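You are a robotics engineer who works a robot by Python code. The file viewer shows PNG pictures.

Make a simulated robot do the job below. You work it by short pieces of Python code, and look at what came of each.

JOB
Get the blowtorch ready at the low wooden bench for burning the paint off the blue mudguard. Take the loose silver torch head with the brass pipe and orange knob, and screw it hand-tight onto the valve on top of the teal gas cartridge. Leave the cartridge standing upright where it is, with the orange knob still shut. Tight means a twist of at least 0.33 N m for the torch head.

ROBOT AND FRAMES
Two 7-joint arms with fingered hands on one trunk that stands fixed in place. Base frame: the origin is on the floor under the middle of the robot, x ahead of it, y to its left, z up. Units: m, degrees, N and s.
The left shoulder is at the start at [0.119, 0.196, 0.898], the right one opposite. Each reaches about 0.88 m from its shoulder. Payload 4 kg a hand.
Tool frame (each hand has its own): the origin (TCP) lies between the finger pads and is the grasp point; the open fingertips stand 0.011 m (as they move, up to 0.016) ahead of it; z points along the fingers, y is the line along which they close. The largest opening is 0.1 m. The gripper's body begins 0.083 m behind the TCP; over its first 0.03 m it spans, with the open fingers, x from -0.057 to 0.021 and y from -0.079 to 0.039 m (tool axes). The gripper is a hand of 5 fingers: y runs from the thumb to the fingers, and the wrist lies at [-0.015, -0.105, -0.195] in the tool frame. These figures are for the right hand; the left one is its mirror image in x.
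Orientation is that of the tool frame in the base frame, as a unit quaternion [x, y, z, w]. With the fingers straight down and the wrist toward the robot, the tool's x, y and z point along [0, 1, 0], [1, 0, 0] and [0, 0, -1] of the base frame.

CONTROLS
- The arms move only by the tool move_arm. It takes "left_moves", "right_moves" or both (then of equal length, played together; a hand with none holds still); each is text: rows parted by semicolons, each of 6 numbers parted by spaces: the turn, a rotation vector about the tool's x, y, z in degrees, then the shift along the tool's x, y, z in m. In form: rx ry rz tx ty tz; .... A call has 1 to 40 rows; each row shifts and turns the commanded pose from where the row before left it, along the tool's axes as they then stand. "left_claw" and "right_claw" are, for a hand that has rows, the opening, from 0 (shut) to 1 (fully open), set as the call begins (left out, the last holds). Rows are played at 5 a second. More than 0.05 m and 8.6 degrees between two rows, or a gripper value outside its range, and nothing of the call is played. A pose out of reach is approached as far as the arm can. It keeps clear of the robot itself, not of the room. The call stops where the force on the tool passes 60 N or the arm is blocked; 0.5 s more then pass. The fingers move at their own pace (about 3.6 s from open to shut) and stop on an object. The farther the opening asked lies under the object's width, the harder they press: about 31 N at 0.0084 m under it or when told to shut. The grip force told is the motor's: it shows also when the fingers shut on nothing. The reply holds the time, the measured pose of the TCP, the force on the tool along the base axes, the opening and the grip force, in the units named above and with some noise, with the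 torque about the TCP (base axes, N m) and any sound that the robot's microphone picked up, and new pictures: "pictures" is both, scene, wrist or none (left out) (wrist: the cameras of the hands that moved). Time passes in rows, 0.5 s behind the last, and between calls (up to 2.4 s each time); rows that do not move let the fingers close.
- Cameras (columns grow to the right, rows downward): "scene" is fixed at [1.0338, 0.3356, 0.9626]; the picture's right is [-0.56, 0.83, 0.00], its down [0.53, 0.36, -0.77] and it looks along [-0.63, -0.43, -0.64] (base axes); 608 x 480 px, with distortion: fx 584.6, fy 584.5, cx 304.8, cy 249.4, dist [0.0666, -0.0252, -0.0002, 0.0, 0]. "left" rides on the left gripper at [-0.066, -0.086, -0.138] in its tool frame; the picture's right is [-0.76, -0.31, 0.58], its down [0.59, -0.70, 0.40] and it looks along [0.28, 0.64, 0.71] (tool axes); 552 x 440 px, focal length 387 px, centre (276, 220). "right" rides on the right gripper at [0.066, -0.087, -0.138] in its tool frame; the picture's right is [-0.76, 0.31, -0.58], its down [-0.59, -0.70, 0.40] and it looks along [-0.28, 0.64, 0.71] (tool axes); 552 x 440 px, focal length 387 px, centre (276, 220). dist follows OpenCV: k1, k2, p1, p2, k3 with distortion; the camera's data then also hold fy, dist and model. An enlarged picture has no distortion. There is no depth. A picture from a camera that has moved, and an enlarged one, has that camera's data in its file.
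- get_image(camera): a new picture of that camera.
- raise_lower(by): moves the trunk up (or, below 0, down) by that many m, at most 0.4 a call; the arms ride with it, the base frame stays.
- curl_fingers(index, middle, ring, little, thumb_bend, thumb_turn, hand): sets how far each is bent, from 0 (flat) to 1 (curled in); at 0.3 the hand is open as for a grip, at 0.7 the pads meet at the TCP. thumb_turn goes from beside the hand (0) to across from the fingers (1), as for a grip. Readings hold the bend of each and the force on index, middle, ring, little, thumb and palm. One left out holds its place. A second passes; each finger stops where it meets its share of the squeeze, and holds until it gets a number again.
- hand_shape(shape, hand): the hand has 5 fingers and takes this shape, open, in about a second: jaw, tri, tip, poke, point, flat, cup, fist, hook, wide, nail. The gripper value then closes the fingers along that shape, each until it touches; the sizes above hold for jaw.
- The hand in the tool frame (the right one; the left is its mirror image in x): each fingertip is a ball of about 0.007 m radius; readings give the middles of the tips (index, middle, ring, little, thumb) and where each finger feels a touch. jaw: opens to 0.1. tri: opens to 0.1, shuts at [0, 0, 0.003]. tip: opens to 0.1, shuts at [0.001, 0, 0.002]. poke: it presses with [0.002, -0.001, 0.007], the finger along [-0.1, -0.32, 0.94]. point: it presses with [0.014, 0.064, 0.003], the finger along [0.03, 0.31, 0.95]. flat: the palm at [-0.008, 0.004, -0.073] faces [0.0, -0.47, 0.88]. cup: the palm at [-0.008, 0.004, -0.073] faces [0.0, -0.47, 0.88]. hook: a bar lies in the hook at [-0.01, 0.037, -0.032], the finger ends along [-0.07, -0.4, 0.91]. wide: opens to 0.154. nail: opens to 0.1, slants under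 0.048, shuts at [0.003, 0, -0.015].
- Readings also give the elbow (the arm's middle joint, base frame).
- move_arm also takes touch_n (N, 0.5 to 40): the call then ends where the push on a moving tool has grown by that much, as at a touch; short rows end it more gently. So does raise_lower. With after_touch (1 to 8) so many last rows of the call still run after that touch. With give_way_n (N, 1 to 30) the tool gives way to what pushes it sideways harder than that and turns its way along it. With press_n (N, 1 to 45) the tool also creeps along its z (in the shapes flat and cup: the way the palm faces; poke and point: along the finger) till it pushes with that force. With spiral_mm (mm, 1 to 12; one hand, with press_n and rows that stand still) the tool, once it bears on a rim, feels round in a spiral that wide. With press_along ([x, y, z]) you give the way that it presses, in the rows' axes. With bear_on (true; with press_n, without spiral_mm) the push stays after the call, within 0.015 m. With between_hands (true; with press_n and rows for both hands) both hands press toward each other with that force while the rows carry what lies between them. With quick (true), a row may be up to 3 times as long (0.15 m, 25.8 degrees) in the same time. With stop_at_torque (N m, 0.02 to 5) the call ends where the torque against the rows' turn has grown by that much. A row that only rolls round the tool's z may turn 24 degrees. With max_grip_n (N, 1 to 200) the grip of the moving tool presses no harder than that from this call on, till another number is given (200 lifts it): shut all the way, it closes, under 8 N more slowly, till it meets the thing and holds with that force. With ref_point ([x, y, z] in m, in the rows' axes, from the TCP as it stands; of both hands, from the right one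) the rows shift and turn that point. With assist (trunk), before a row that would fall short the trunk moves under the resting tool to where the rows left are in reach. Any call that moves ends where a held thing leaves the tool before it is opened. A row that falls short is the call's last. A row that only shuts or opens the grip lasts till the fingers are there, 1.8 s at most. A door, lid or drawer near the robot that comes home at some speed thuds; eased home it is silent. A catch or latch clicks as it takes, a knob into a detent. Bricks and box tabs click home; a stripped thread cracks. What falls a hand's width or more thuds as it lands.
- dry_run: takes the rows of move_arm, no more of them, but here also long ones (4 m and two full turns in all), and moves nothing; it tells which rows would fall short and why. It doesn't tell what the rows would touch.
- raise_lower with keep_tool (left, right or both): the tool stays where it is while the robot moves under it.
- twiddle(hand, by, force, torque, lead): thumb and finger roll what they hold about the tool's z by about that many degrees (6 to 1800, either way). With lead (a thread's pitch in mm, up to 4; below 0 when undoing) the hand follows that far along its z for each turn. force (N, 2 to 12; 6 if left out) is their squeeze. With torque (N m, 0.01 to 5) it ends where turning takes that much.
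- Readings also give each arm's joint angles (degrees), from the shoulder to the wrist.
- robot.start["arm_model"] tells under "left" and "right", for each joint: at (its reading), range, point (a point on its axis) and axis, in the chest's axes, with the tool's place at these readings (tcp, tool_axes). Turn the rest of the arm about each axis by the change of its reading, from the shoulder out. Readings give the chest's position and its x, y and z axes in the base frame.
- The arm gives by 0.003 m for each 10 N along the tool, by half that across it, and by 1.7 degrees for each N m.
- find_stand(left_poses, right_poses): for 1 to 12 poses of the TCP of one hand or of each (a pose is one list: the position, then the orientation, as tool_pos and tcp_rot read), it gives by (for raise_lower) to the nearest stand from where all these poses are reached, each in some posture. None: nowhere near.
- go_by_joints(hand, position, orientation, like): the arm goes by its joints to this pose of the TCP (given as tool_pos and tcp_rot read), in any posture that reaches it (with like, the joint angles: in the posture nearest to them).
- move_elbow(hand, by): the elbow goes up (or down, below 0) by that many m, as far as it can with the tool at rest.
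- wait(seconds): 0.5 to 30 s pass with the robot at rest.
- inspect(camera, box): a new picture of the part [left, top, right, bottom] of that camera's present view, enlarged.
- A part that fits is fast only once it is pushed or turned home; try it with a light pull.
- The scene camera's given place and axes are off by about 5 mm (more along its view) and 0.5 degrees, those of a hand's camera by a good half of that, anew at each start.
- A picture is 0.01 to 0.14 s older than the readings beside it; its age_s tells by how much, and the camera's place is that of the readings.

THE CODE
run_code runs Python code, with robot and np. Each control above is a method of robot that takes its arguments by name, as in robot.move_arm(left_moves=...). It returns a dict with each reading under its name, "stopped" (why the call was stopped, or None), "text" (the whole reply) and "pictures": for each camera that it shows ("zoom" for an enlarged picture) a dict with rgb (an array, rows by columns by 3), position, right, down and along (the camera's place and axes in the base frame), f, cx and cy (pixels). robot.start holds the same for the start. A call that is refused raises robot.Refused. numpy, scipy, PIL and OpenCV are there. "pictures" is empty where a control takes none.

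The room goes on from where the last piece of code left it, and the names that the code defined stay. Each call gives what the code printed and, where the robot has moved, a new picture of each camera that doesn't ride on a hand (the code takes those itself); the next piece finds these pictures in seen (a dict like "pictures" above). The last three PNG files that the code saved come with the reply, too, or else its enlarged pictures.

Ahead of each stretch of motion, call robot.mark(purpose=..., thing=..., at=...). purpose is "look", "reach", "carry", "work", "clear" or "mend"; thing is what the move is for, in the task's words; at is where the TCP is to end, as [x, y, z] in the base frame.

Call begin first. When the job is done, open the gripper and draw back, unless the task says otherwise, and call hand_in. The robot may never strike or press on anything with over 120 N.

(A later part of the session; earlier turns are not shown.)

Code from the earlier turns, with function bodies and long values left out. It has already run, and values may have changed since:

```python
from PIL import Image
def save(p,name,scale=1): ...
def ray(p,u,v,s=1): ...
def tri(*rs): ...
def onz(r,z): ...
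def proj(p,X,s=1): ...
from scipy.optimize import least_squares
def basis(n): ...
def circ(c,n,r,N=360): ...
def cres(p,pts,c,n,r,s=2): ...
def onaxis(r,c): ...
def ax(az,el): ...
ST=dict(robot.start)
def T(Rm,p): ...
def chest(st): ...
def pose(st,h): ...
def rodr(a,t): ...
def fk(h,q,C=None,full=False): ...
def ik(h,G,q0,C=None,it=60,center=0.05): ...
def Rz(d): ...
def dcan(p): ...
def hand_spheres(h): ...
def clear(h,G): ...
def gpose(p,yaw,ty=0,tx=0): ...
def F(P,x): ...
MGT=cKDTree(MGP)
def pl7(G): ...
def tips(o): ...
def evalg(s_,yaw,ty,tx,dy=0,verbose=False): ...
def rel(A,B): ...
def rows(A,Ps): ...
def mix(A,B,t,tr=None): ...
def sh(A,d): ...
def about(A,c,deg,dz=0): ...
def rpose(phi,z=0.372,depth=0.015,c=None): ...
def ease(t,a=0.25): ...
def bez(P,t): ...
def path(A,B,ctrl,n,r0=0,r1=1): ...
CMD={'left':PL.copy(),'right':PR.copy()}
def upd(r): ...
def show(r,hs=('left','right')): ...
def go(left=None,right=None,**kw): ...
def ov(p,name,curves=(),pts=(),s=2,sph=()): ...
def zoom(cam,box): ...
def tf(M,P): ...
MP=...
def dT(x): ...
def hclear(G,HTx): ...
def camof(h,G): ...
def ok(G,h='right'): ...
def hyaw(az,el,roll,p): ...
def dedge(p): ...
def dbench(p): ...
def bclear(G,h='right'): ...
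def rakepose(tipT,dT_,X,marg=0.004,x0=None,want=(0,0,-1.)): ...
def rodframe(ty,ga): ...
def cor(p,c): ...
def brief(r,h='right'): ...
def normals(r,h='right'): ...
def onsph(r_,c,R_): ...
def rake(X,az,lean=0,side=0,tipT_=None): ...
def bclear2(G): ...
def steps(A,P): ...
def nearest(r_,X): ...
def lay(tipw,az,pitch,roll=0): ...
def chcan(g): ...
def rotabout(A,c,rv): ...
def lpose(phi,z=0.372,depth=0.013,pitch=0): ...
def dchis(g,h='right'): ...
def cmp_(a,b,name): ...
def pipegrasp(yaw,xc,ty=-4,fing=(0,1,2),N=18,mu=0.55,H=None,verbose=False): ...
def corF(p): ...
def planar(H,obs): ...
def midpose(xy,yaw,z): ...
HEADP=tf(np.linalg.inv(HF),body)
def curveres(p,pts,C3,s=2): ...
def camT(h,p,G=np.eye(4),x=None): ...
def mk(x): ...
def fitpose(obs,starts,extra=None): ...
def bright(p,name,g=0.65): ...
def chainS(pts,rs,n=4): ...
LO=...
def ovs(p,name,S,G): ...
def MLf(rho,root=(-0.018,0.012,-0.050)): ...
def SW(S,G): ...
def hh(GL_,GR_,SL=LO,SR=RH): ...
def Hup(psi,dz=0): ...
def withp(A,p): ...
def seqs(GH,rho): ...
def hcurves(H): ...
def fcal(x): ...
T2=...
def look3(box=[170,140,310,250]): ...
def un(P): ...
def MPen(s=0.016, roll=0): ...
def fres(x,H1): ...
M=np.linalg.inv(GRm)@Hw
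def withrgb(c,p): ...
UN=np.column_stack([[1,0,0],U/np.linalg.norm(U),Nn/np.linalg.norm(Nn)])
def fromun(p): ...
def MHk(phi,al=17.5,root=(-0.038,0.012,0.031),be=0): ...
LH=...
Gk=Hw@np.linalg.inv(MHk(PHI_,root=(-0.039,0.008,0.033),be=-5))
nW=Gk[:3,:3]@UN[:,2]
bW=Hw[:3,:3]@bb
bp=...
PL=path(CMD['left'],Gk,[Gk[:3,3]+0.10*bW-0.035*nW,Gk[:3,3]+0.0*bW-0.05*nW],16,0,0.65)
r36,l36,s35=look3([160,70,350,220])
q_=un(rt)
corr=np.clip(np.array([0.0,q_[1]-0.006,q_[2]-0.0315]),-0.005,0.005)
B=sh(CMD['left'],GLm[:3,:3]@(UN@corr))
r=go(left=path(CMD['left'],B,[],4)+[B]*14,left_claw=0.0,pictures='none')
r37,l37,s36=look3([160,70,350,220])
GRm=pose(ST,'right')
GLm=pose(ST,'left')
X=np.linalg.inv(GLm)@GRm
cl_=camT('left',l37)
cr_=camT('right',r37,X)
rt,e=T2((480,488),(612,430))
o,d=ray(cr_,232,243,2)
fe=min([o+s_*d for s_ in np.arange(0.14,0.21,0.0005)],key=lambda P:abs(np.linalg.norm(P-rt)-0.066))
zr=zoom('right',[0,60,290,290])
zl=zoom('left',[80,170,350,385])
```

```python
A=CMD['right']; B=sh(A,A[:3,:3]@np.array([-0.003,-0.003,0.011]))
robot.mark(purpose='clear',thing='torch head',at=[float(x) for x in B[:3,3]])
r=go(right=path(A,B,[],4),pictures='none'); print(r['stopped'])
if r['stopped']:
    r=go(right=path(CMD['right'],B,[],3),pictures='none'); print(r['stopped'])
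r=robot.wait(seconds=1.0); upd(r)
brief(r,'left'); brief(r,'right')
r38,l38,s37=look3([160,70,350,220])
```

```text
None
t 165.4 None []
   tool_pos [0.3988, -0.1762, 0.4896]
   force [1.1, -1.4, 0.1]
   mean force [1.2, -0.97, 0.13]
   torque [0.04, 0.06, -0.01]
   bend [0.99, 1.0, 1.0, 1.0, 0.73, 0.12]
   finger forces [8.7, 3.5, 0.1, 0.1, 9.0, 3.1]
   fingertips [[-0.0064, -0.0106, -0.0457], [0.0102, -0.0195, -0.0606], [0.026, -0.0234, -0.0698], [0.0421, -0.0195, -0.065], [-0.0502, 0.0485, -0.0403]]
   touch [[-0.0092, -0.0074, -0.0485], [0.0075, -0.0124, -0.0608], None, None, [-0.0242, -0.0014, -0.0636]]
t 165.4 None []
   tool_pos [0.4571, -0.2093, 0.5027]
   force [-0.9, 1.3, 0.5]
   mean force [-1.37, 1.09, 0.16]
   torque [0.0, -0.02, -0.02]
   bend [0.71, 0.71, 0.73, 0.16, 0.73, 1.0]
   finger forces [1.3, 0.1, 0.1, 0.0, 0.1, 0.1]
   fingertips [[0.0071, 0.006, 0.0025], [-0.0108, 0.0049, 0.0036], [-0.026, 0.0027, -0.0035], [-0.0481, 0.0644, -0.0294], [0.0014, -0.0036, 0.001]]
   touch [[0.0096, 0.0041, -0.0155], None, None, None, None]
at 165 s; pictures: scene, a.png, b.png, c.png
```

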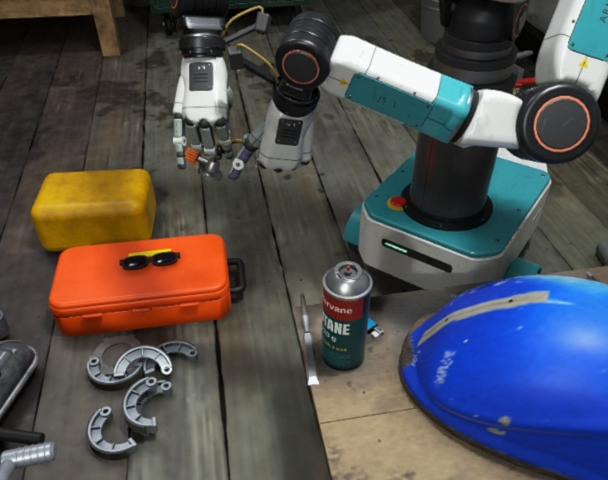

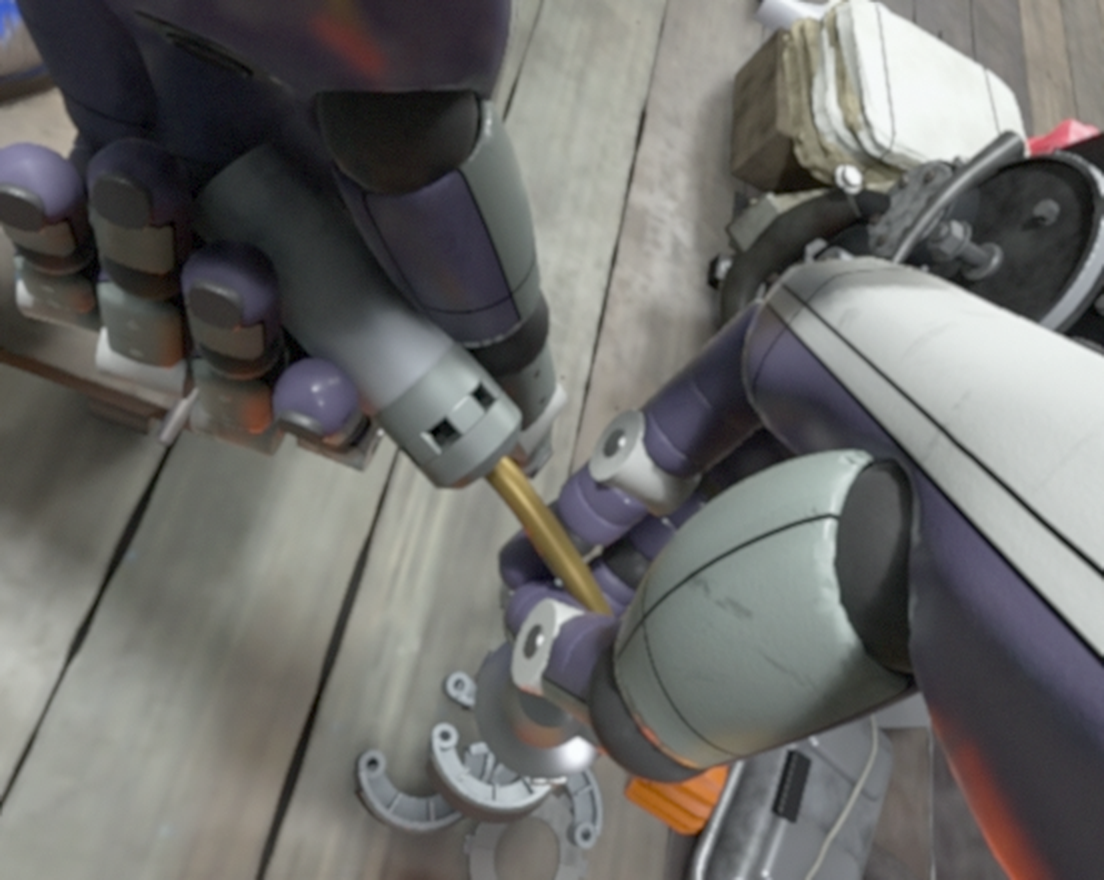

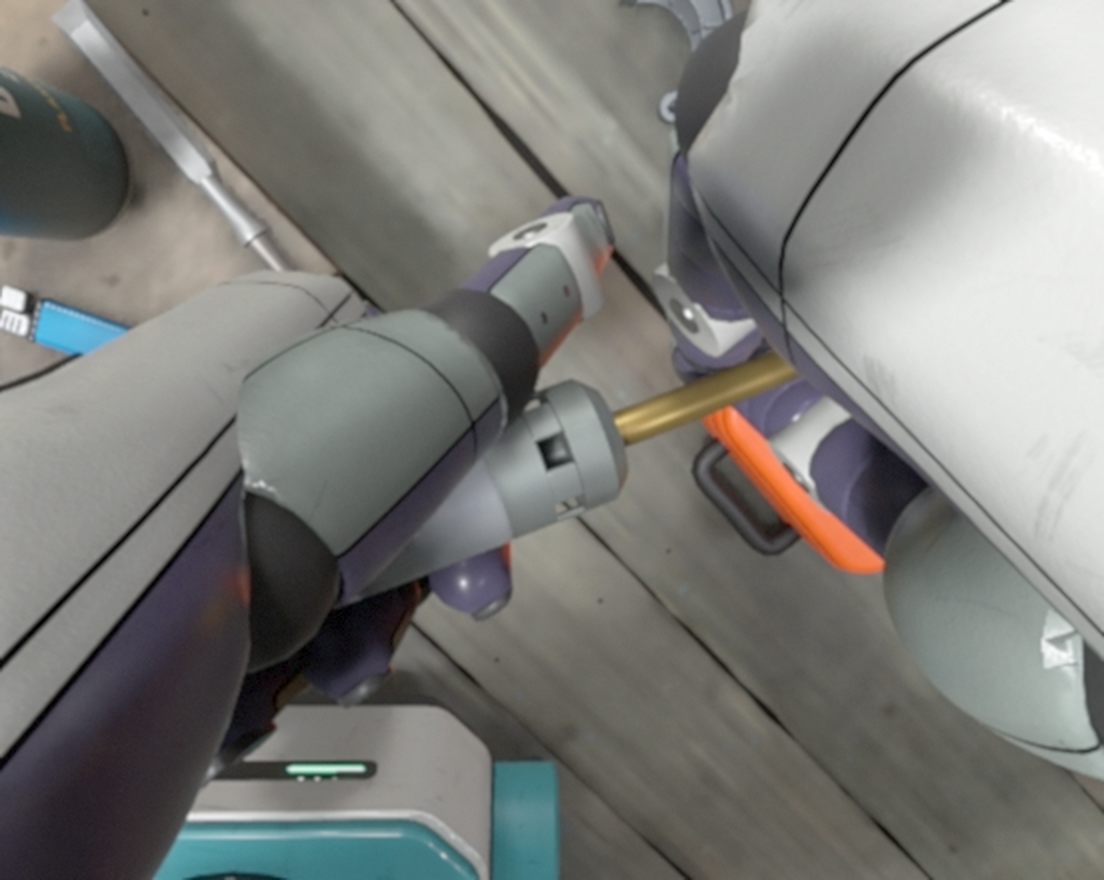

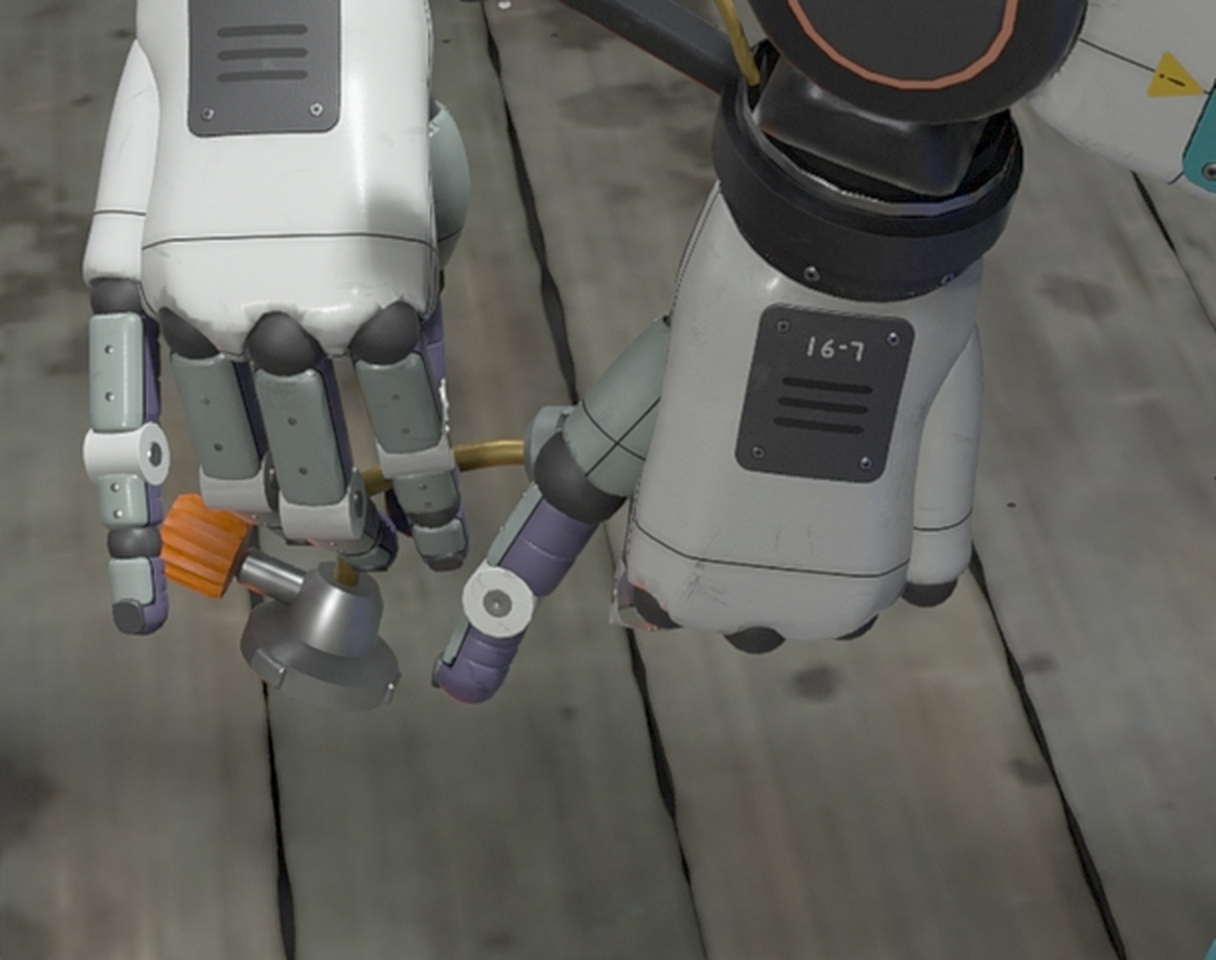

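```python
def lstate():
    global X,GRm,GLm
    GRm=pose(ST,'right'); GLm=pose(ST,'left'); X=np.linalg.inv(GLm)@GRm
lstate(); print(hh(GLm,GRm,LH))
A=CMD['right']; B=sh(A,A[:3,:3]@np.array([0.002,0.001,0.009])); print(hh(GLm,B,LH))
r=go(right=path(A,B,[],4)+[B]*3,pictures='none'); print(r['stopped'])
if r['stopped']:
    r=go(right=path(CMD['right'],B,[],3)+[B]*3,pictures='none'); print(r['stopped'])
brief(r,'left'); brief(r,'right')
r39,l39,s38=look3([160,70,350,220])
```

```text
(np.float64(0.0058), np.int64(60), np.int64(7), np.float64(0.0394), np.float64(0.0394))
(np.float64(0.0001), np.int64(60), np.int64(6), np.float64(0.0361), np.float64(0.0327))
None
t 167.2 None []
   tool_pos [0.3987, -0.176, 0.4896]
   force [-0.5, -0.2, -0.3]
   mean force [-0.09, -0.26, 0.0]
   torque [0.02, 0.05, 0.02]
   bend [0.99, 1.0, 1.0, 1.0, 0.73, 0.12]
   finger forces [7.9, 3.7, 0.0, 0.0, 7.0, 4.3]
   fingertips [[-0.0064, -0.0106, -0.0457], [0.0099, -0.0212, -0.0613], [0.0268, -0.024, -0.0704], [0.0424, -0.0209, -0.071], [-0.0502, 0.0485, -0.0403]]
   touch [[-0.0081, -0.0071, -0.0486], [0.0075, -0.0116, -0.0615], None, None, [-0.0252, -0.0016, -0.0627]]
t 167.2 None []
   tool_pos [0.4534, -0.2072, 0.495]
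   force [0.9, 1.3, 1.3]
   mean force [0.0, -0.05, 0.01]
   torque [0.05, 0.0, 0.01]
   bend [0.71, 0.71, 0.73, 0.16, 0.73, 1.0]
   finger forces [0.0, 0.0, 0.0, 0.1, 0.1, 0.0]
   fingertips [[0.0071, 0.006, 0.0025], [-0.0108, 0.0049, 0.0036], [-0.026, 0.0027, -0.0035], [-0.0481, 0.0644, -0.0294], [-0.0004, -0.0032, -0.0001]]
at 167 s; pictures: scene, a.png, b.png, c.png
```

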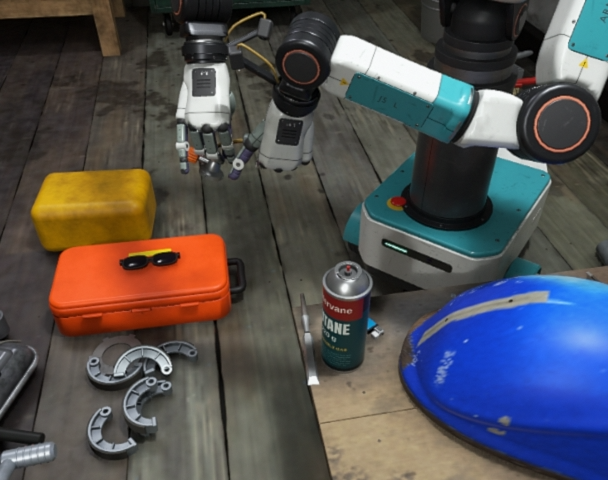

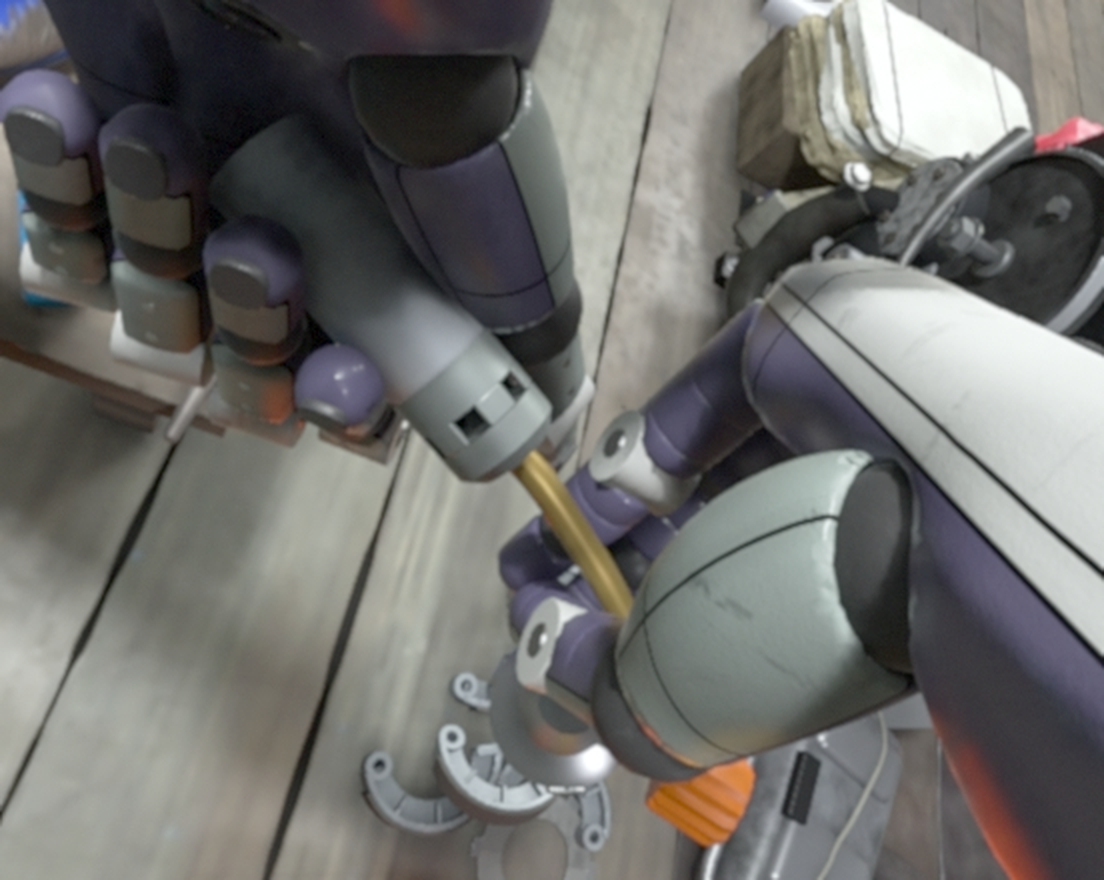

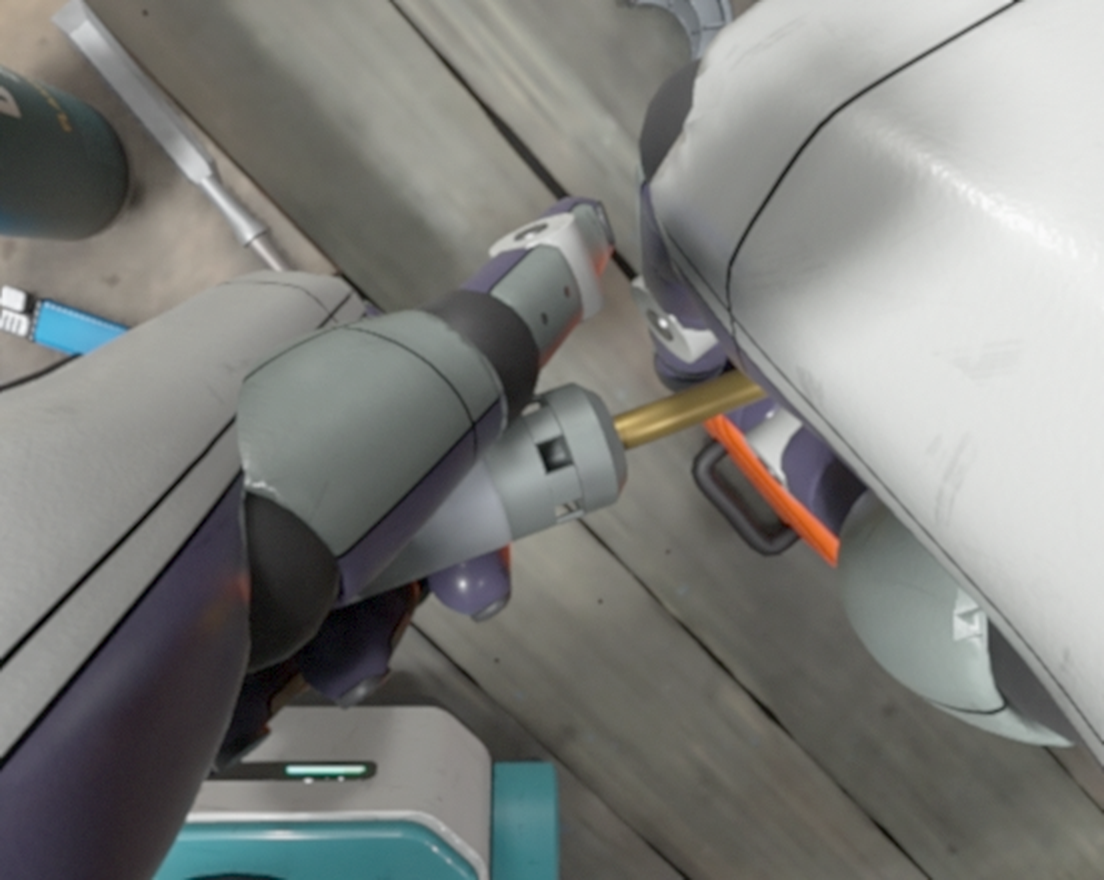

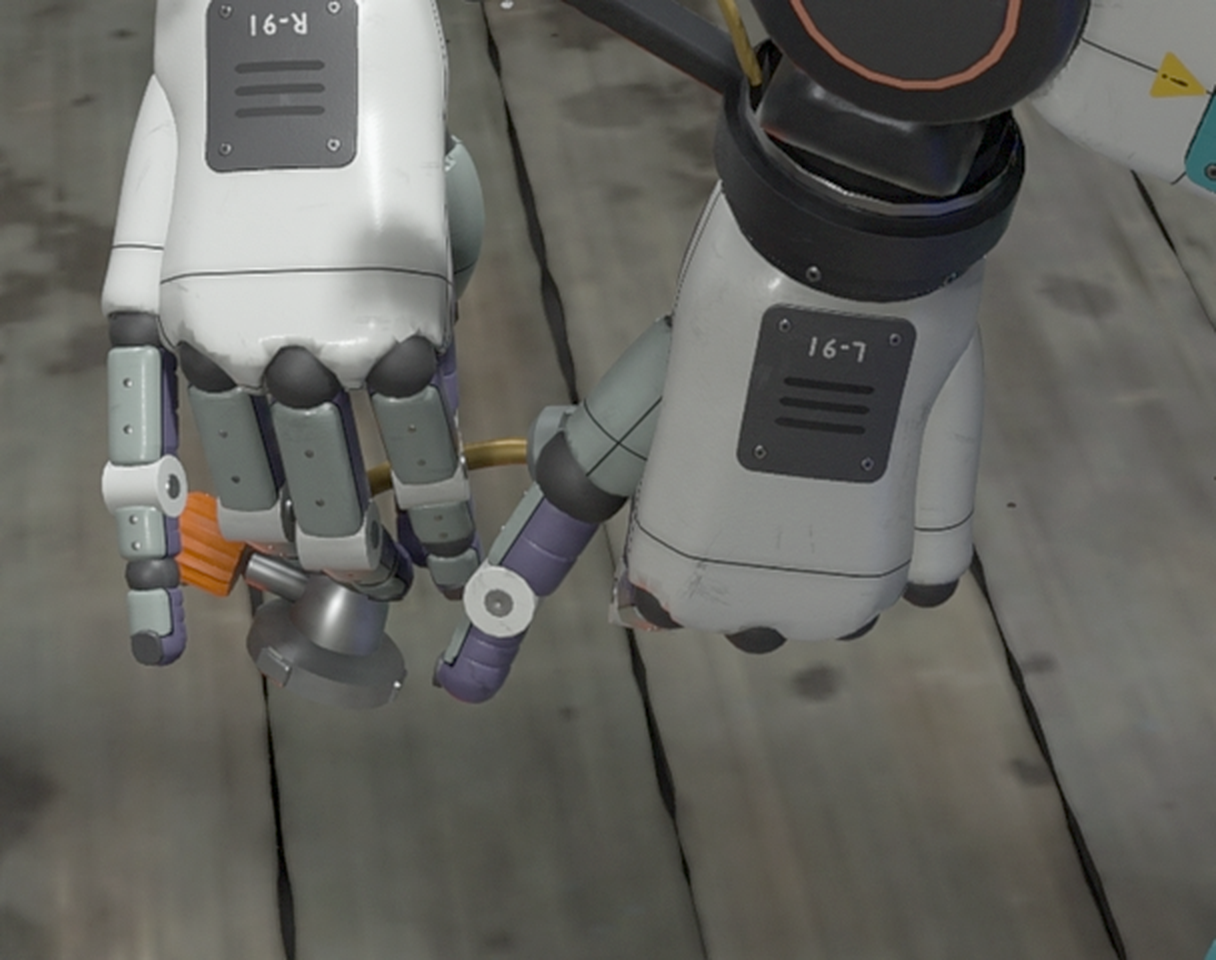

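```python
za=zoom('scene',[175,120,276,200])
r=robot.wait(seconds=2.0); upd(r); brief(r,'left'); print(r['right_mean force'],r['right_finger forces'])
zb=zoom('scene',[175,120,276,200])
a_=za['rgb'].astype(float).mean(2); b_=zb['rgb'].astype(float).mean(2)
Image.fromarray((255*(np.dstack([a_,b_,b_])/255)**0.65).astype('uint8')).resize((1216,960),Image.BICUBIC).save('a.png')
lstate(); Xi=np.linalg.inv(X)
for p_ in (fromun((-0.033,0.002,0.005)),fromun((-0.047,0.034,0.007)),np.array(ST['left_fingertips'][4])): print(tf(Xi,p_))
cR=camT('right',r39,GRm); cL=camT('left',l39,GLm); cS=cor(s38,'scene')
obs=[(cR,'tip',(258,160),1),(cR,'root',(520,456),1),(cL,'root',(612,432),1),(cS,'root',(530,450),0.7),(cR,'btop',(572,702),0.7),(cS,'hole',(325,668),0.5),(cR,'hole',(560,712),0.5)]
H1=GRm@M; sol=least_squares(fres,np.zeros(6),args=(H1,)); Hw=H1@dT(sol.x); print(sol.fun.round(1)); M=np.linalg.inv(GRm)@Hw; ML=np.linalg.inv(GLm)@Hw
print(ML,un(np.ravel(tf(ML,MP['root']))),un(np.ravel(tf(ML,MP['tip']))),'head z',Hw[:3,2])
for k in ('hole','btop','bend','knob','root'): print(k,tf(M,MP[k]))
```

```text
t 169.2 None []
   tool_pos [0.3987, -0.176, 0.4897]
   force [-0.3, 0.9, 0.5]
   mean force [0.0, 0.11, 0.15]
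   torque [-0.01, 0.05, -0.02]
   bend [0.99, 1.0, 1.0, 1.0, 0.73, 0.12]
   finger forces [8.1, 3.8, 0.0, 0.0, 7.1, 4.4]
   fingertips [[-0.0064, -0.0106, -0.0457], [0.0099, -0.0212, -0.0613], [0.0268, -0.024, -0.0704], [0.0423, -0.0204, -0.071], [-0.0502, 0.0485, -0.0403]]
   touch [[-0.0079, -0.0076, -0.0491], [0.0069, -0.012, -0.0611], None, None, [-0.0252, -0.002, -0.063]]
[-0.02, -0.14, -0.02] [0.1, 0.1, 0.0, 0.0, 0.0, 0.0]
[[ 0.0448  0.0235 -0.0391]]
[[ 0.0237  0.0344 -0.0135]]
[[0.0156 0.041  0.0046]]
[ 2.6  3.9 -0.7 -0.5 -0.6 -0.8  4.1 -4.1 -0.5 -4.   0.6 -3.9 -2.2 -0.7]
[[ 0.9362  0.32    0.1456 -0.0787]
 [ 0.3026 -0.5227 -0.797   0.044 ]
 [-0.1789  0.7902 -0.5861  0.0266]
 [ 0.      0.      0.      1.    ]] [-0.0394  0.0051  0.0294] [ 0.0172 -0.0155  0.0044] head z [-0.2273  0.2572  0.9392]
hole [[-0.0323 -0.0022  0.0383]]
btop [[-0.0219 -0.0079  0.0152]]
bend [[-0.0149 -0.0028 -0.0136]]
knob [[-0.0581 -0.0084  0.008 ]]
root [[ 0.0323  0.0027 -0.0314]]
at 169 s; pictures: scene, a.png
```

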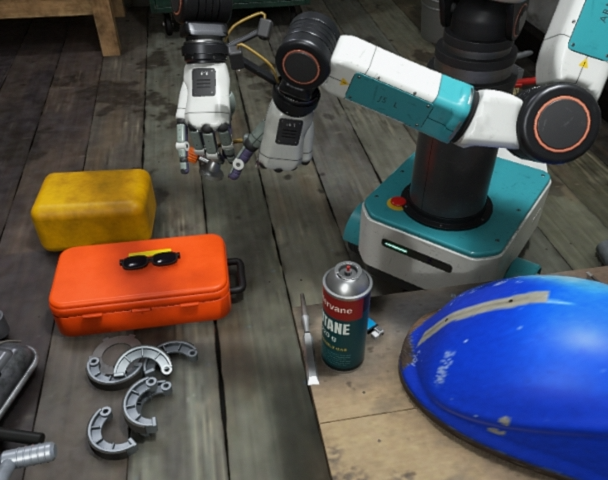

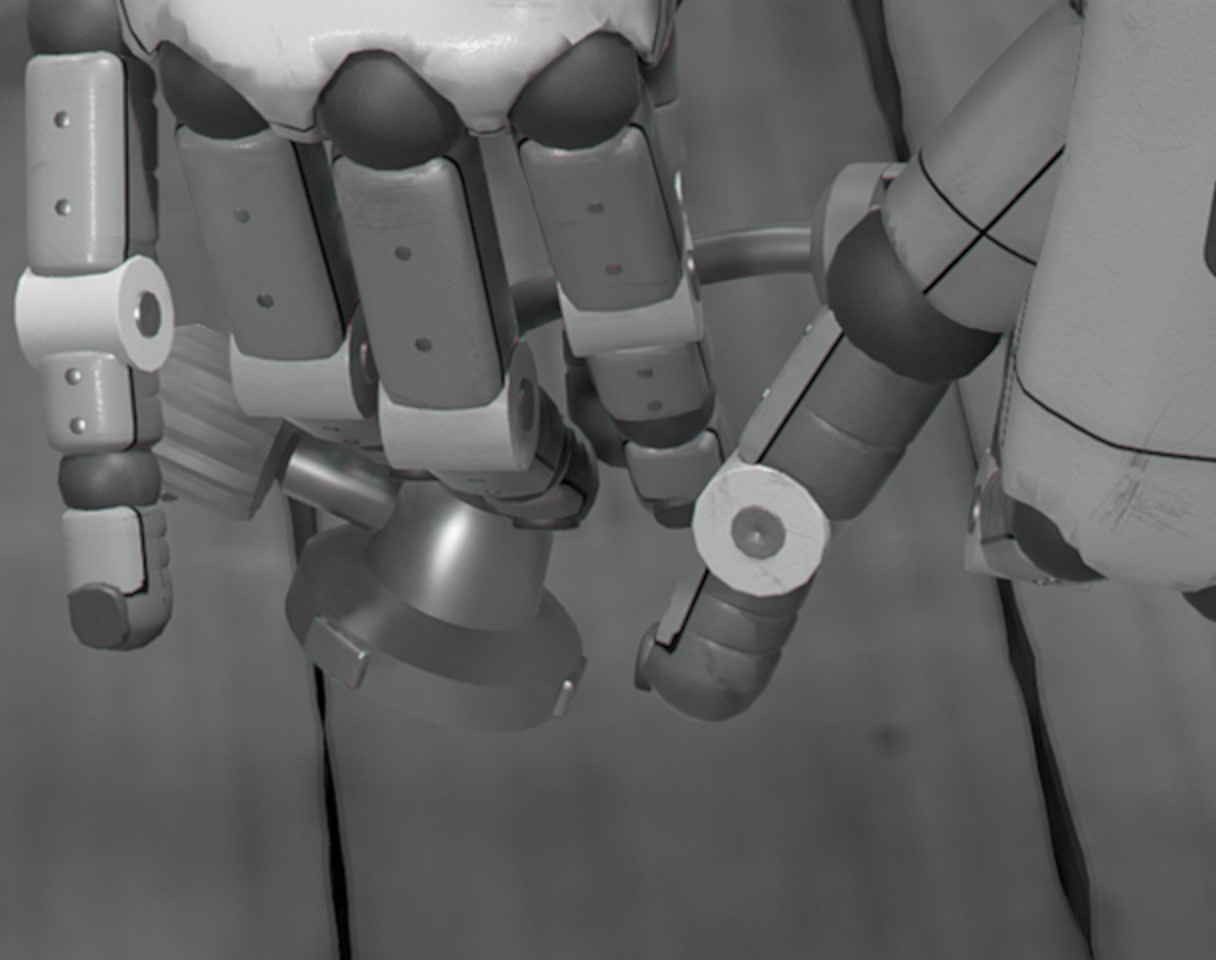

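```python
A=CMD['right']
PR=[sh(A,A[:3,:3]@np.array(v)) for v in [(0,0,0),(-0.0005,0,-0.0005),(-0.002,0,-0.002),(-0.004,-0.0005,-0.003),(-0.006,-0.001,-0.004),(-0.008,-0.001,-0.005)]]
robot.mark(purpose='clear',thing='torch head',at=[0.50,-0.29,0.55])
r=go(right=PR,right_claw=0.35,pictures='none'); print(r['stopped']); brief(r,'right'); brief(r,'left'); print(r['right_shape'])
r40,l40,s39=look3([160,70,350,220])
```

```text
None
t 171.5 None []
   tool_pos [0.4589, -0.2148, 0.4994]
   force [-0.4, -0.5, -0.1]
   torque [-0.01, -0.02, 0.02]
   bend [0.57, 0.56, 0.56, 0.56, 0.57, 1.0]
   finger forces [0.0, 0.0, 0.0, 0.0, 0.1, 0.1]
   fingertips [[0.006, 0.0235, 0.0046], [-0.0105, 0.025, 0.0042], [-0.0271, 0.0253, 0.0002], [-0.0428, 0.0273, -0.0107], [0.0002, -0.0251, 0.0031]]
t 171.5 None []
   tool_pos [0.3987, -0.176, 0.4897]
   force [-0.4, 0.2, -0.8]
   torque [0.01, 0.06, 0.01]
   bend [0.99, 1.0, 1.0, 1.0, 0.73, 0.12]
   finger forces [8.0, 3.9, 0.0, 0.0, 7.0, 4.4]
   fingertips [[-0.0064, -0.0106, -0.0457], [0.0099, -0.0212, -0.0613], [0.0268, -0.024, -0.0704], [0.0423, -0.0204, -0.071], [-0.0502, 0.0485, -0.0403]]
   touch [[-0.0082, -0.0079, -0.0486], [0.0081, -0.0117, -0.0608], None, None, [-0.0252, -0.0024, -0.0628]]
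jaw
at 172 s; pictures: scene, a.png, b.png, c.png
```

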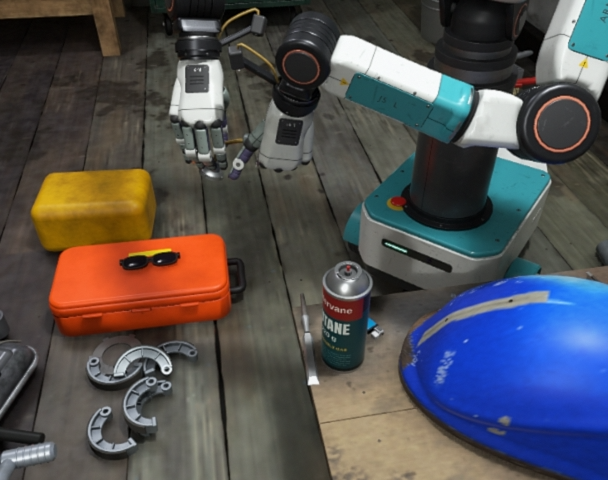

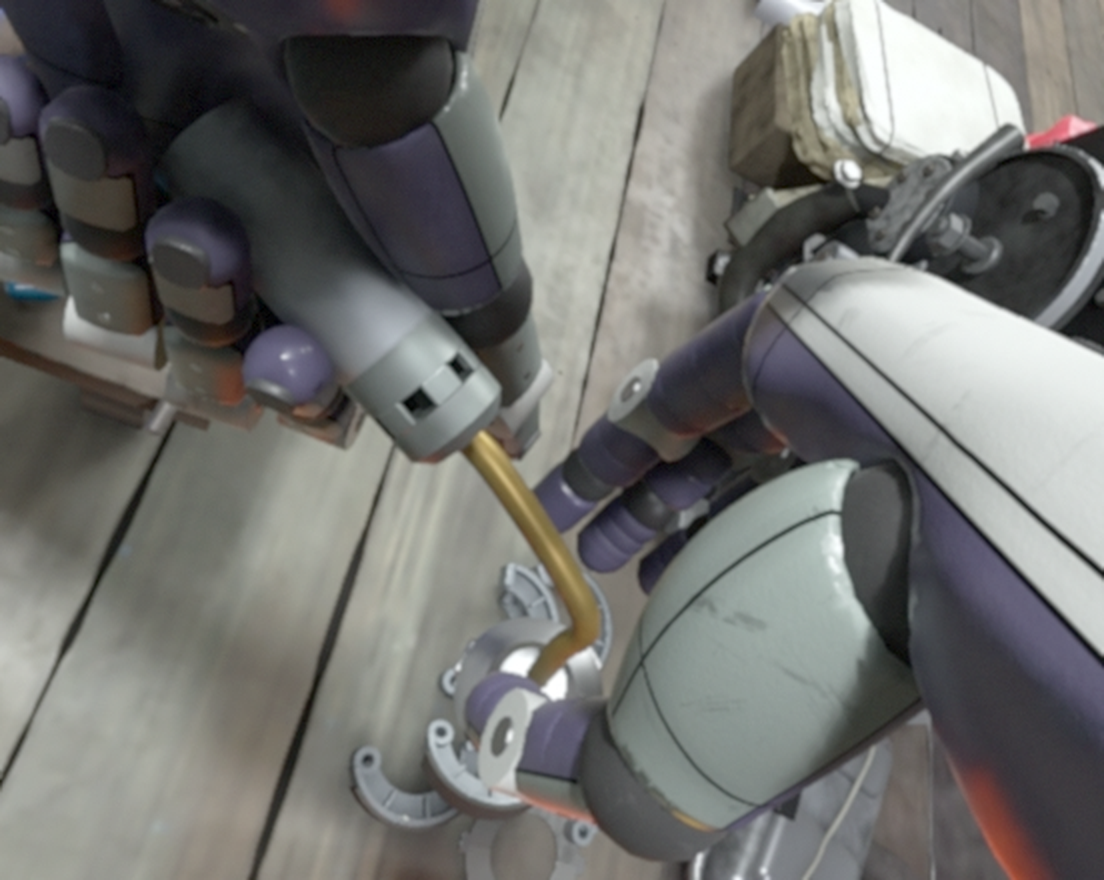

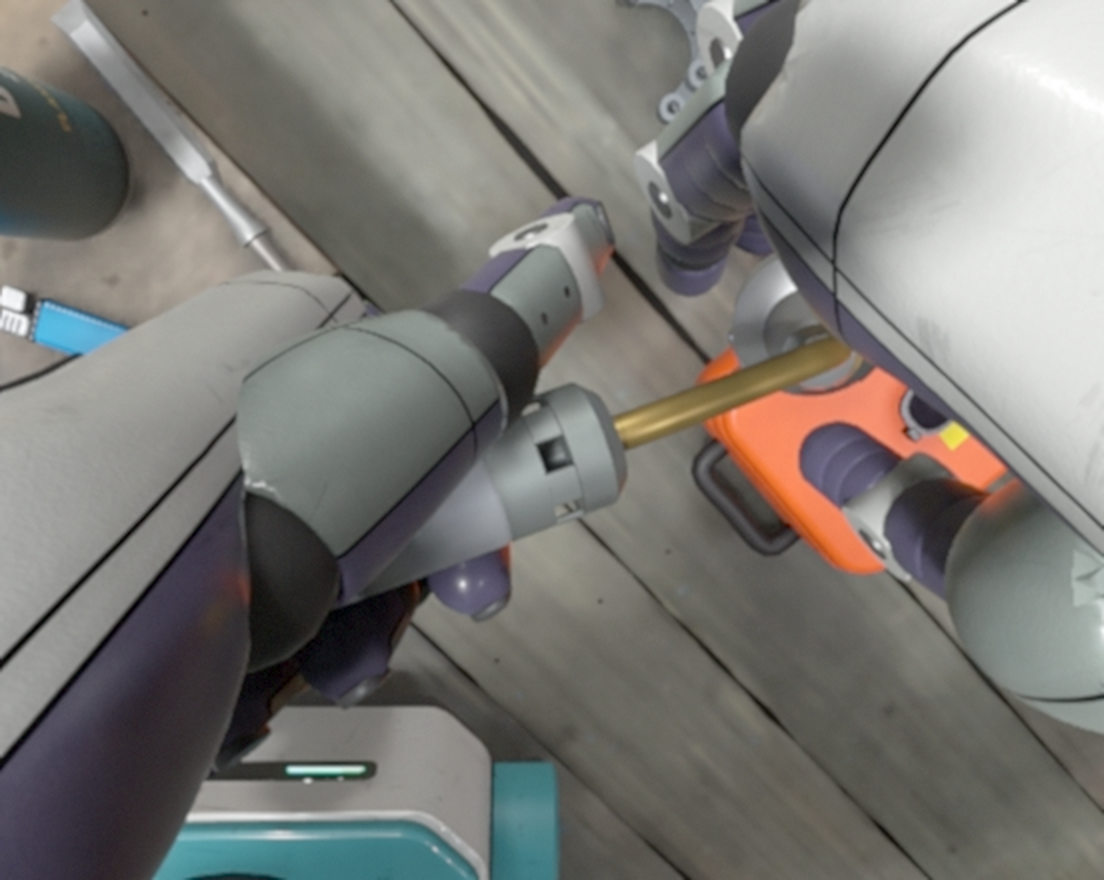

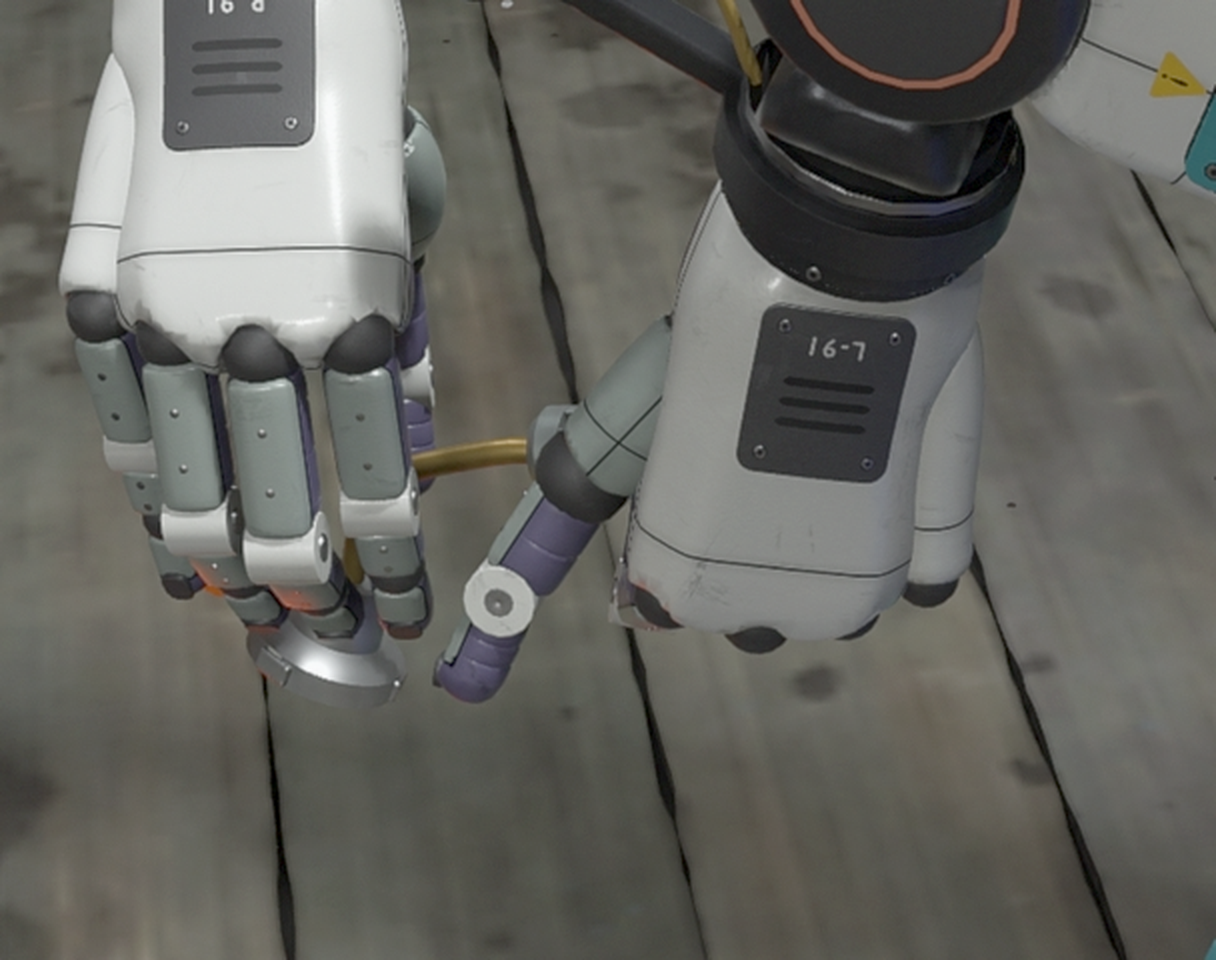

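```python
lstate()
RO=[(c*np.array([-1,1,1])+(np.array([0,np.sign(c[1])*0.013*np.clip((c[2]+0.07)/0.07,0,1),0]) if i<65 else 0),r_) for i,(c,r_) in enumerate(LO)]
RO35=[(c*np.array([-1,1,1])+(np.array([0,-np.sign(c[1])*0.017*np.clip((c[2]+0.07)/0.07,0,1),0]) if i<65 else 0),r_) for i,(c,r_) in enumerate(LO)]
LF=[(fromun((x,0.012,0.022)),0.026) for x in (-0.002,0.012,0.026,0.036)]*13+LH[52:]
PSI0=160
GHov=Hup(PSI0,0.028)@np.linalg.inv(ML); GRp=rpose(80,0.372,-0.085)
A=CMD['right']; N_=34
PR=path(A,GRp,[A[:3,3]+A[:3,:3]@np.array([-0.04,0,-0.13]),np.array([0.55,-0.36,0.42]),GRp[:3,3]-0.14*GRp[:3,2]],N_,0.22,0.92)
Hs=path(CMD['left']@ML,Hup(PSI0,0.028),[np.array([0.44,-0.14,0.48]),np.array([0.49,0.02,0.52])],24,0.05,0.85)
PL=[CMD['left']]*5+[h_@np.linalg.inv(ML) for h_ in Hs]+[GHov]*5
print(steps(CMD['right'],PR),steps(CMD['left'],PL))
for k,(a,b) in enumerate(zip(PL,PR)):
    hp=tf(a@ML,HEADP); sa,ra=SW(LF,a); sb,rb=SW(RO35 if k<6 else RO,b)
    print(k,b[:3,3],(a@ML)[:3,3],'hh',hh(a,b,LF,RO35 if k<6 else RO)[0],'R-head',(np.linalg.norm(sb[:,None]-hp[None],axis=2)-rb[:,None]).min().round(3),'head-can',min(dcan(c) for c in hp).round(3),'R-can',min(dcan(c)-r_ for c,r_ in zip(sb,rb)).round(3),'Rz',(sb[:,2]-rb).min().round(3),'L-mud',(MGT.query(sa)[0]-ra).min().round(3))
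print(robot.dry_run(left_moves=rows(CMD['left'],PL),right_moves=rows(CMD['right'],PR))['text'].split('\n')[0])
Ls=PL[4::5]+[GHov]+[Hup(p_)@np.linalg.inv(ML) for p_ in range(160,-181,-20)]; Rs=PR[4::5]+[GRp]; Rs+=[rpose(80,0.372,0.013)]*(len(Ls)-len(Rs))
print(robot.dry_run(left_moves=rows(CMD['left'],Ls),right_moves=rows(CMD['right'],Rs))['text'].split('\n')[0],len(Ls))
print([(hh(a,Rs[-1],LF,RO)[0].round(3)) for a in Ls[7:]])
```

```text
5.5 3.5
0 [ 0.4591 -0.215   0.4988] [ 0.4623 -0.2347  0.4532] hh 0.0117 R-head 0.018 head-can 0.19 R-can 0.223 Rz 0.483 L-mud 0.293
1 [ 0.4603 -0.2159  0.5021] [ 0.4623 -0.2347  0.4532] hh 0.0135 R-head 0.018 head-can 0.19 R-can 0.226 Rz 0.486 L-mud 0.293
2 [ 0.4624 -0.2174  0.5072] [ 0.4623 -0.2347  0.4532] hh 0.0165 R-head 0.019 head-can 0.19 R-can 0.229 Rz 0.491 L-mud 0.293
3 [ 0.4652 -0.2198  0.5136] [ 0.4623 -0.2347  0.4532] hh 0.0208 R-head 0.019 head-can 0.19 R-can 0.233 Rz 0.497 L-mud 0.293
4 [ 0.4689 -0.223   0.5204] [ 0.4623 -0.2347  0.4532] hh 0.0264 R-head 0.02 head-can 0.19 R-can 0.239 Rz 0.504 L-mud 0.293
5 [ 0.4732 -0.2273  0.5268] [ 0.462  -0.2334  0.4536] hh 0.0349 R-head 0.025 head-can 0.19 R-can 0.245 Rz 0.511 L-mud 0.292
6 [ 0.4782 -0.2327  0.5318] [ 0.4612 -0.2294  0.4547] hh 0.0484 R-head 0.052 head-can 0.188 R-can 0.235 Rz 0.511 L-mud 0.289
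7 [ 0.4837 -0.2389  0.5346] [ 0.4599 -0.2225  0.4566] hh 0.0617 R-head 0.05 head-can 0.184 R-can 0.243 Rz 0.513 L-mud 0.285
8 [ 0.4893 -0.2456  0.5344] [ 0.4585 -0.2127  0.4594] hh 0.0783 R-head 0.05 head-can 0.181 R-can 0.249 Rz 0.513 L-mud 0.281
9 [ 0.4945 -0.2518  0.5311] [ 0.4573 -0.1995  0.4629] hh 0.0976 R-head 0.048 head-can 0.179 R-can 0.254 Rz 0.51 L-mud 0.276
10 [ 0.4989 -0.257   0.5252] [ 0.4567 -0.1828  0.4672] hh 0.1204 R-head 0.051 head-can 0.177 R-can 0.258 Rz 0.505 L-mud 0.27
11 [ 0.5026 -0.261   0.5172] [ 0.4571 -0.164   0.4718] hh 0.144 R-head 0.063 head-can 0.176 R-can 0.261 Rz 0.498 L-mud 0.264
12 [ 0.5056 -0.2634  0.5076] [ 0.4583 -0.1448  0.4761] hh 0.1667 R-head 0.079 head-can 0.163 R-can 0.263 Rz 0.489 L-mud 0.258
13 [ 0.5078 -0.2641  0.4967] [ 0.4604 -0.1254  0.4801] hh 0.1884 R-head 0.095 head-can 0.147 R-can 0.262 Rz 0.477 L-mud 0.252
14 [ 0.5091 -0.2629  0.4851] [ 0.4631 -0.106   0.4836] hh 0.2085 R-head 0.112 head-can 0.132 R-can 0.26 Rz 0.465 L-mud 0.246
15 [ 0.5097 -0.2596  0.4729] [ 0.4665 -0.0868  0.4865] hh 0.2268 R-head 0.128 head-can 0.119 R-can 0.257 Rz 0.452 L-mud 0.241
16 [ 0.5096 -0.2542  0.4606] [ 0.4704 -0.0679  0.4887] hh 0.2429 R-head 0.144 head-can 0.104 R-can 0.251 Rz 0.439 L-mud 0.236
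17 [ 0.5088 -0.2466  0.4484] [ 0.4747 -0.0497  0.49  ] hh 0.2565 R-head 0.158 head-can 0.089 R-can 0.244 Rz 0.426 L-mud 0.23
18 [ 0.5074 -0.2369  0.4366] [ 0.4793 -0.0322  0.4904] hh 0.2672 R-head 0.17 head-can 0.077 R-can 0.235 Rz 0.412 L-mud 0.221
19 [ 0.5055 -0.225   0.4254] [ 0.484  -0.0157  0.4897] hh 0.2748 R-head 0.179 head-can 0.067 R-can 0.225 Rz 0.397 L-mud 0.212
20 [ 0.5032 -0.211   0.415 ] [ 0.4889 -0.0005  0.4878] hh 0.2757 R-head 0.185 head-can 0.058 R-can 0.213 Rz 0.384 L-mud 0.203
21 [ 0.5008 -0.1951  0.4056] [0.4937 0.0134 0.4845] hh 0.2719 R-head 0.189 head-can 0.053 R-can 0.199 Rz 0.372 L-mud 0.194
22 [ 0.4983 -0.1774  0.3972] [0.4984 0.0258 0.4799] hh 0.2643 R-head 0.189 head-can 0.048 R-can 0.184 Rz 0.36 L-mud 0.185
23 [ 0.4959 -0.1582  0.39  ] [0.5026 0.0355 0.4742] hh 0.2543 R-head 0.183 head-can 0.042 R-can 0.168 Rz 0.35 L-mud 0.176
24 [ 0.4938 -0.1377  0.384 ] [0.5057 0.0422 0.4686] hh 0.2412 R-head 0.174 head-can 0.037 R-can 0.15 Rz 0.341 L-mud 0.168
25 [ 0.4923 -0.1165  0.3794] [0.5081 0.0466 0.4635] hh 0.2257 R-head 0.162 head-can 0.031 R-can 0.132 Rz 0.333 L-mud 0.162
26 [ 0.4917 -0.0969  0.3762] [0.5096 0.0493 0.4594] hh 0.2106 R-head 0.149 head-can 0.027 R-can 0.115 Rz 0.323 L-mud 0.157
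27 [ 0.4917 -0.0797  0.3742] [0.5105 0.0508 0.4569] hh 0.1973 R-head 0.137 head-can 0.025 R-can 0.099 Rz 0.31 L-mud 0.155
28 [ 0.4923 -0.0651  0.373 ] [0.5108 0.0512 0.456 ] hh 0.1879 R-head 0.126 head-can 0.024 R-can 0.086 Rz 0.308 L-mud 0.154
29 [ 0.4932 -0.0532  0.3724] [0.5108 0.0512 0.456 ] hh 0.1809 R-head 0.118 head-can 0.024 R-can 0.075 Rz 0.307 L-mud 0.154
30 [ 0.4943 -0.0441  0.3721] [0.5108 0.0512 0.456 ] hh 0.1757 R-head 0.112 head-can 0.024 R-can 0.067 Rz 0.307 L-mud 0.154
31 [ 0.4952 -0.0376  0.372 ] [0.5108 0.0512 0.456 ] hh 0.1721 R-head 0.108 head-can 0.024 R-can 0.061 Rz 0.307 L-mud 0.154
32 [ 0.4958 -0.0338  0.372 ] [0.5108 0.0512 0.456 ] hh 0.1699 R-head 0.105 head-can 0.024 R-can 0.058 Rz 0.307 L-mud 0.154
33 [ 0.496  -0.0325  0.372 ] [0.5108 0.0512 0.456 ] hh 0.1692 R-head 0.105 head-can 0.024 R-can 0.057 Rz 0.307 L-mud 0.154
every row is in reach
every row is in reach 25
[np.float64(0.09), np.float64(0.1), np.float64(0.098), np.float64(0.088), np.float64(0.08), np.float64(0.076), np.float64(0.074), np.float64(0.071), np.float64(0.07), np.float64(0.068), np.float64(0.069), np.float64(0.068), np.float64(0.066), np.float64(0.067), np.float64(0.058), np.float64(0.054), np.float64(0.07), np.float64(0.084)]
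at 172 s; pictures: scene
```

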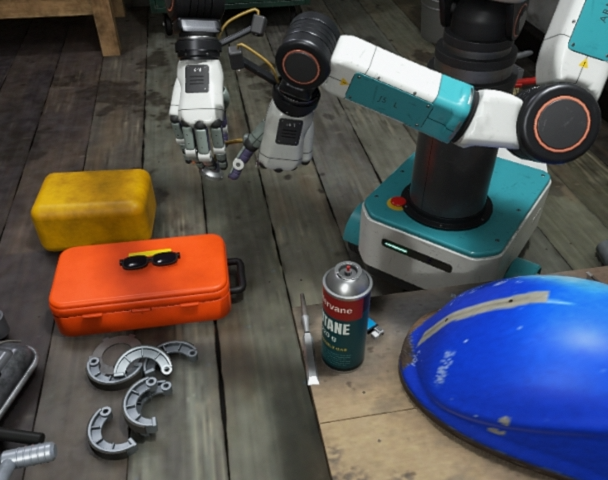

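```python
robot.mark(purpose='carry',thing='torch head',at=[float(x) for x in GHov[:3,3]])
r=go(left=PL,right=PR,right_claw=1.0,pictures='none'); print(r['stopped']); brief(r,'left'); brief(r,'right'); print(r['left_joint angles'],r['right_joint angles'],r['chest position'])
r41,l41,s40=look3([285,200,411,300])
```

```text
None
t 178.8 None []
   tool_pos [0.4392, 0.0457, 0.5199]
   force [-0.8, -0.3, -1.1]
   torque [-0.02, 0.05, -0.02]
   bend [0.99, 1.0, 1.0, 1.0, 0.73, 0.12]
   finger forces [9.5, 3.4, 0.0, 0.1, 8.1, 4.4]
   fingertips [[-0.0061, -0.0113, -0.0453], [0.0093, -0.0206, -0.0616], [0.0255, -0.0241, -0.0695], [0.0408, -0.0222, -0.073], [-0.0503, 0.0476, -0.0407]]
   touch [[-0.0085, -0.0077, -0.0495], [0.008, -0.0123, -0.061], None, None, [-0.0242, -0.0022, -0.0635]]
t 178.8 None []
   tool_pos [0.4948, -0.0324, 0.3739]
   force [0.2, 0.2, -0.9]
   torque [-0.01, -0.06, -0.01]
   bend [0.3, 0.3, 0.29, 0.3, 0.28, 0.98]
   finger forces [0.0, 0.0, 0.0, 0.0, 0.0, 0.0]
   fingertips [[0.0067, 0.0555, 0.0002], [-0.0115, 0.0571, 0.0033], [-0.0287, 0.0576, 0.0013], [-0.0432, 0.0521, -0.0216], [-0.0002, -0.0586, 0.0031]]
[41.5, 33.6, -40.1, 120.1, 59.5, -101.4, 147.1] [13.1, 9.0, -13.2, 65.3, 138.0, -45.7, -49.7] [0.1009, -0.0005, 0.9048]
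at 179 s; pictures: scene, a.png, b.png, c.png
```

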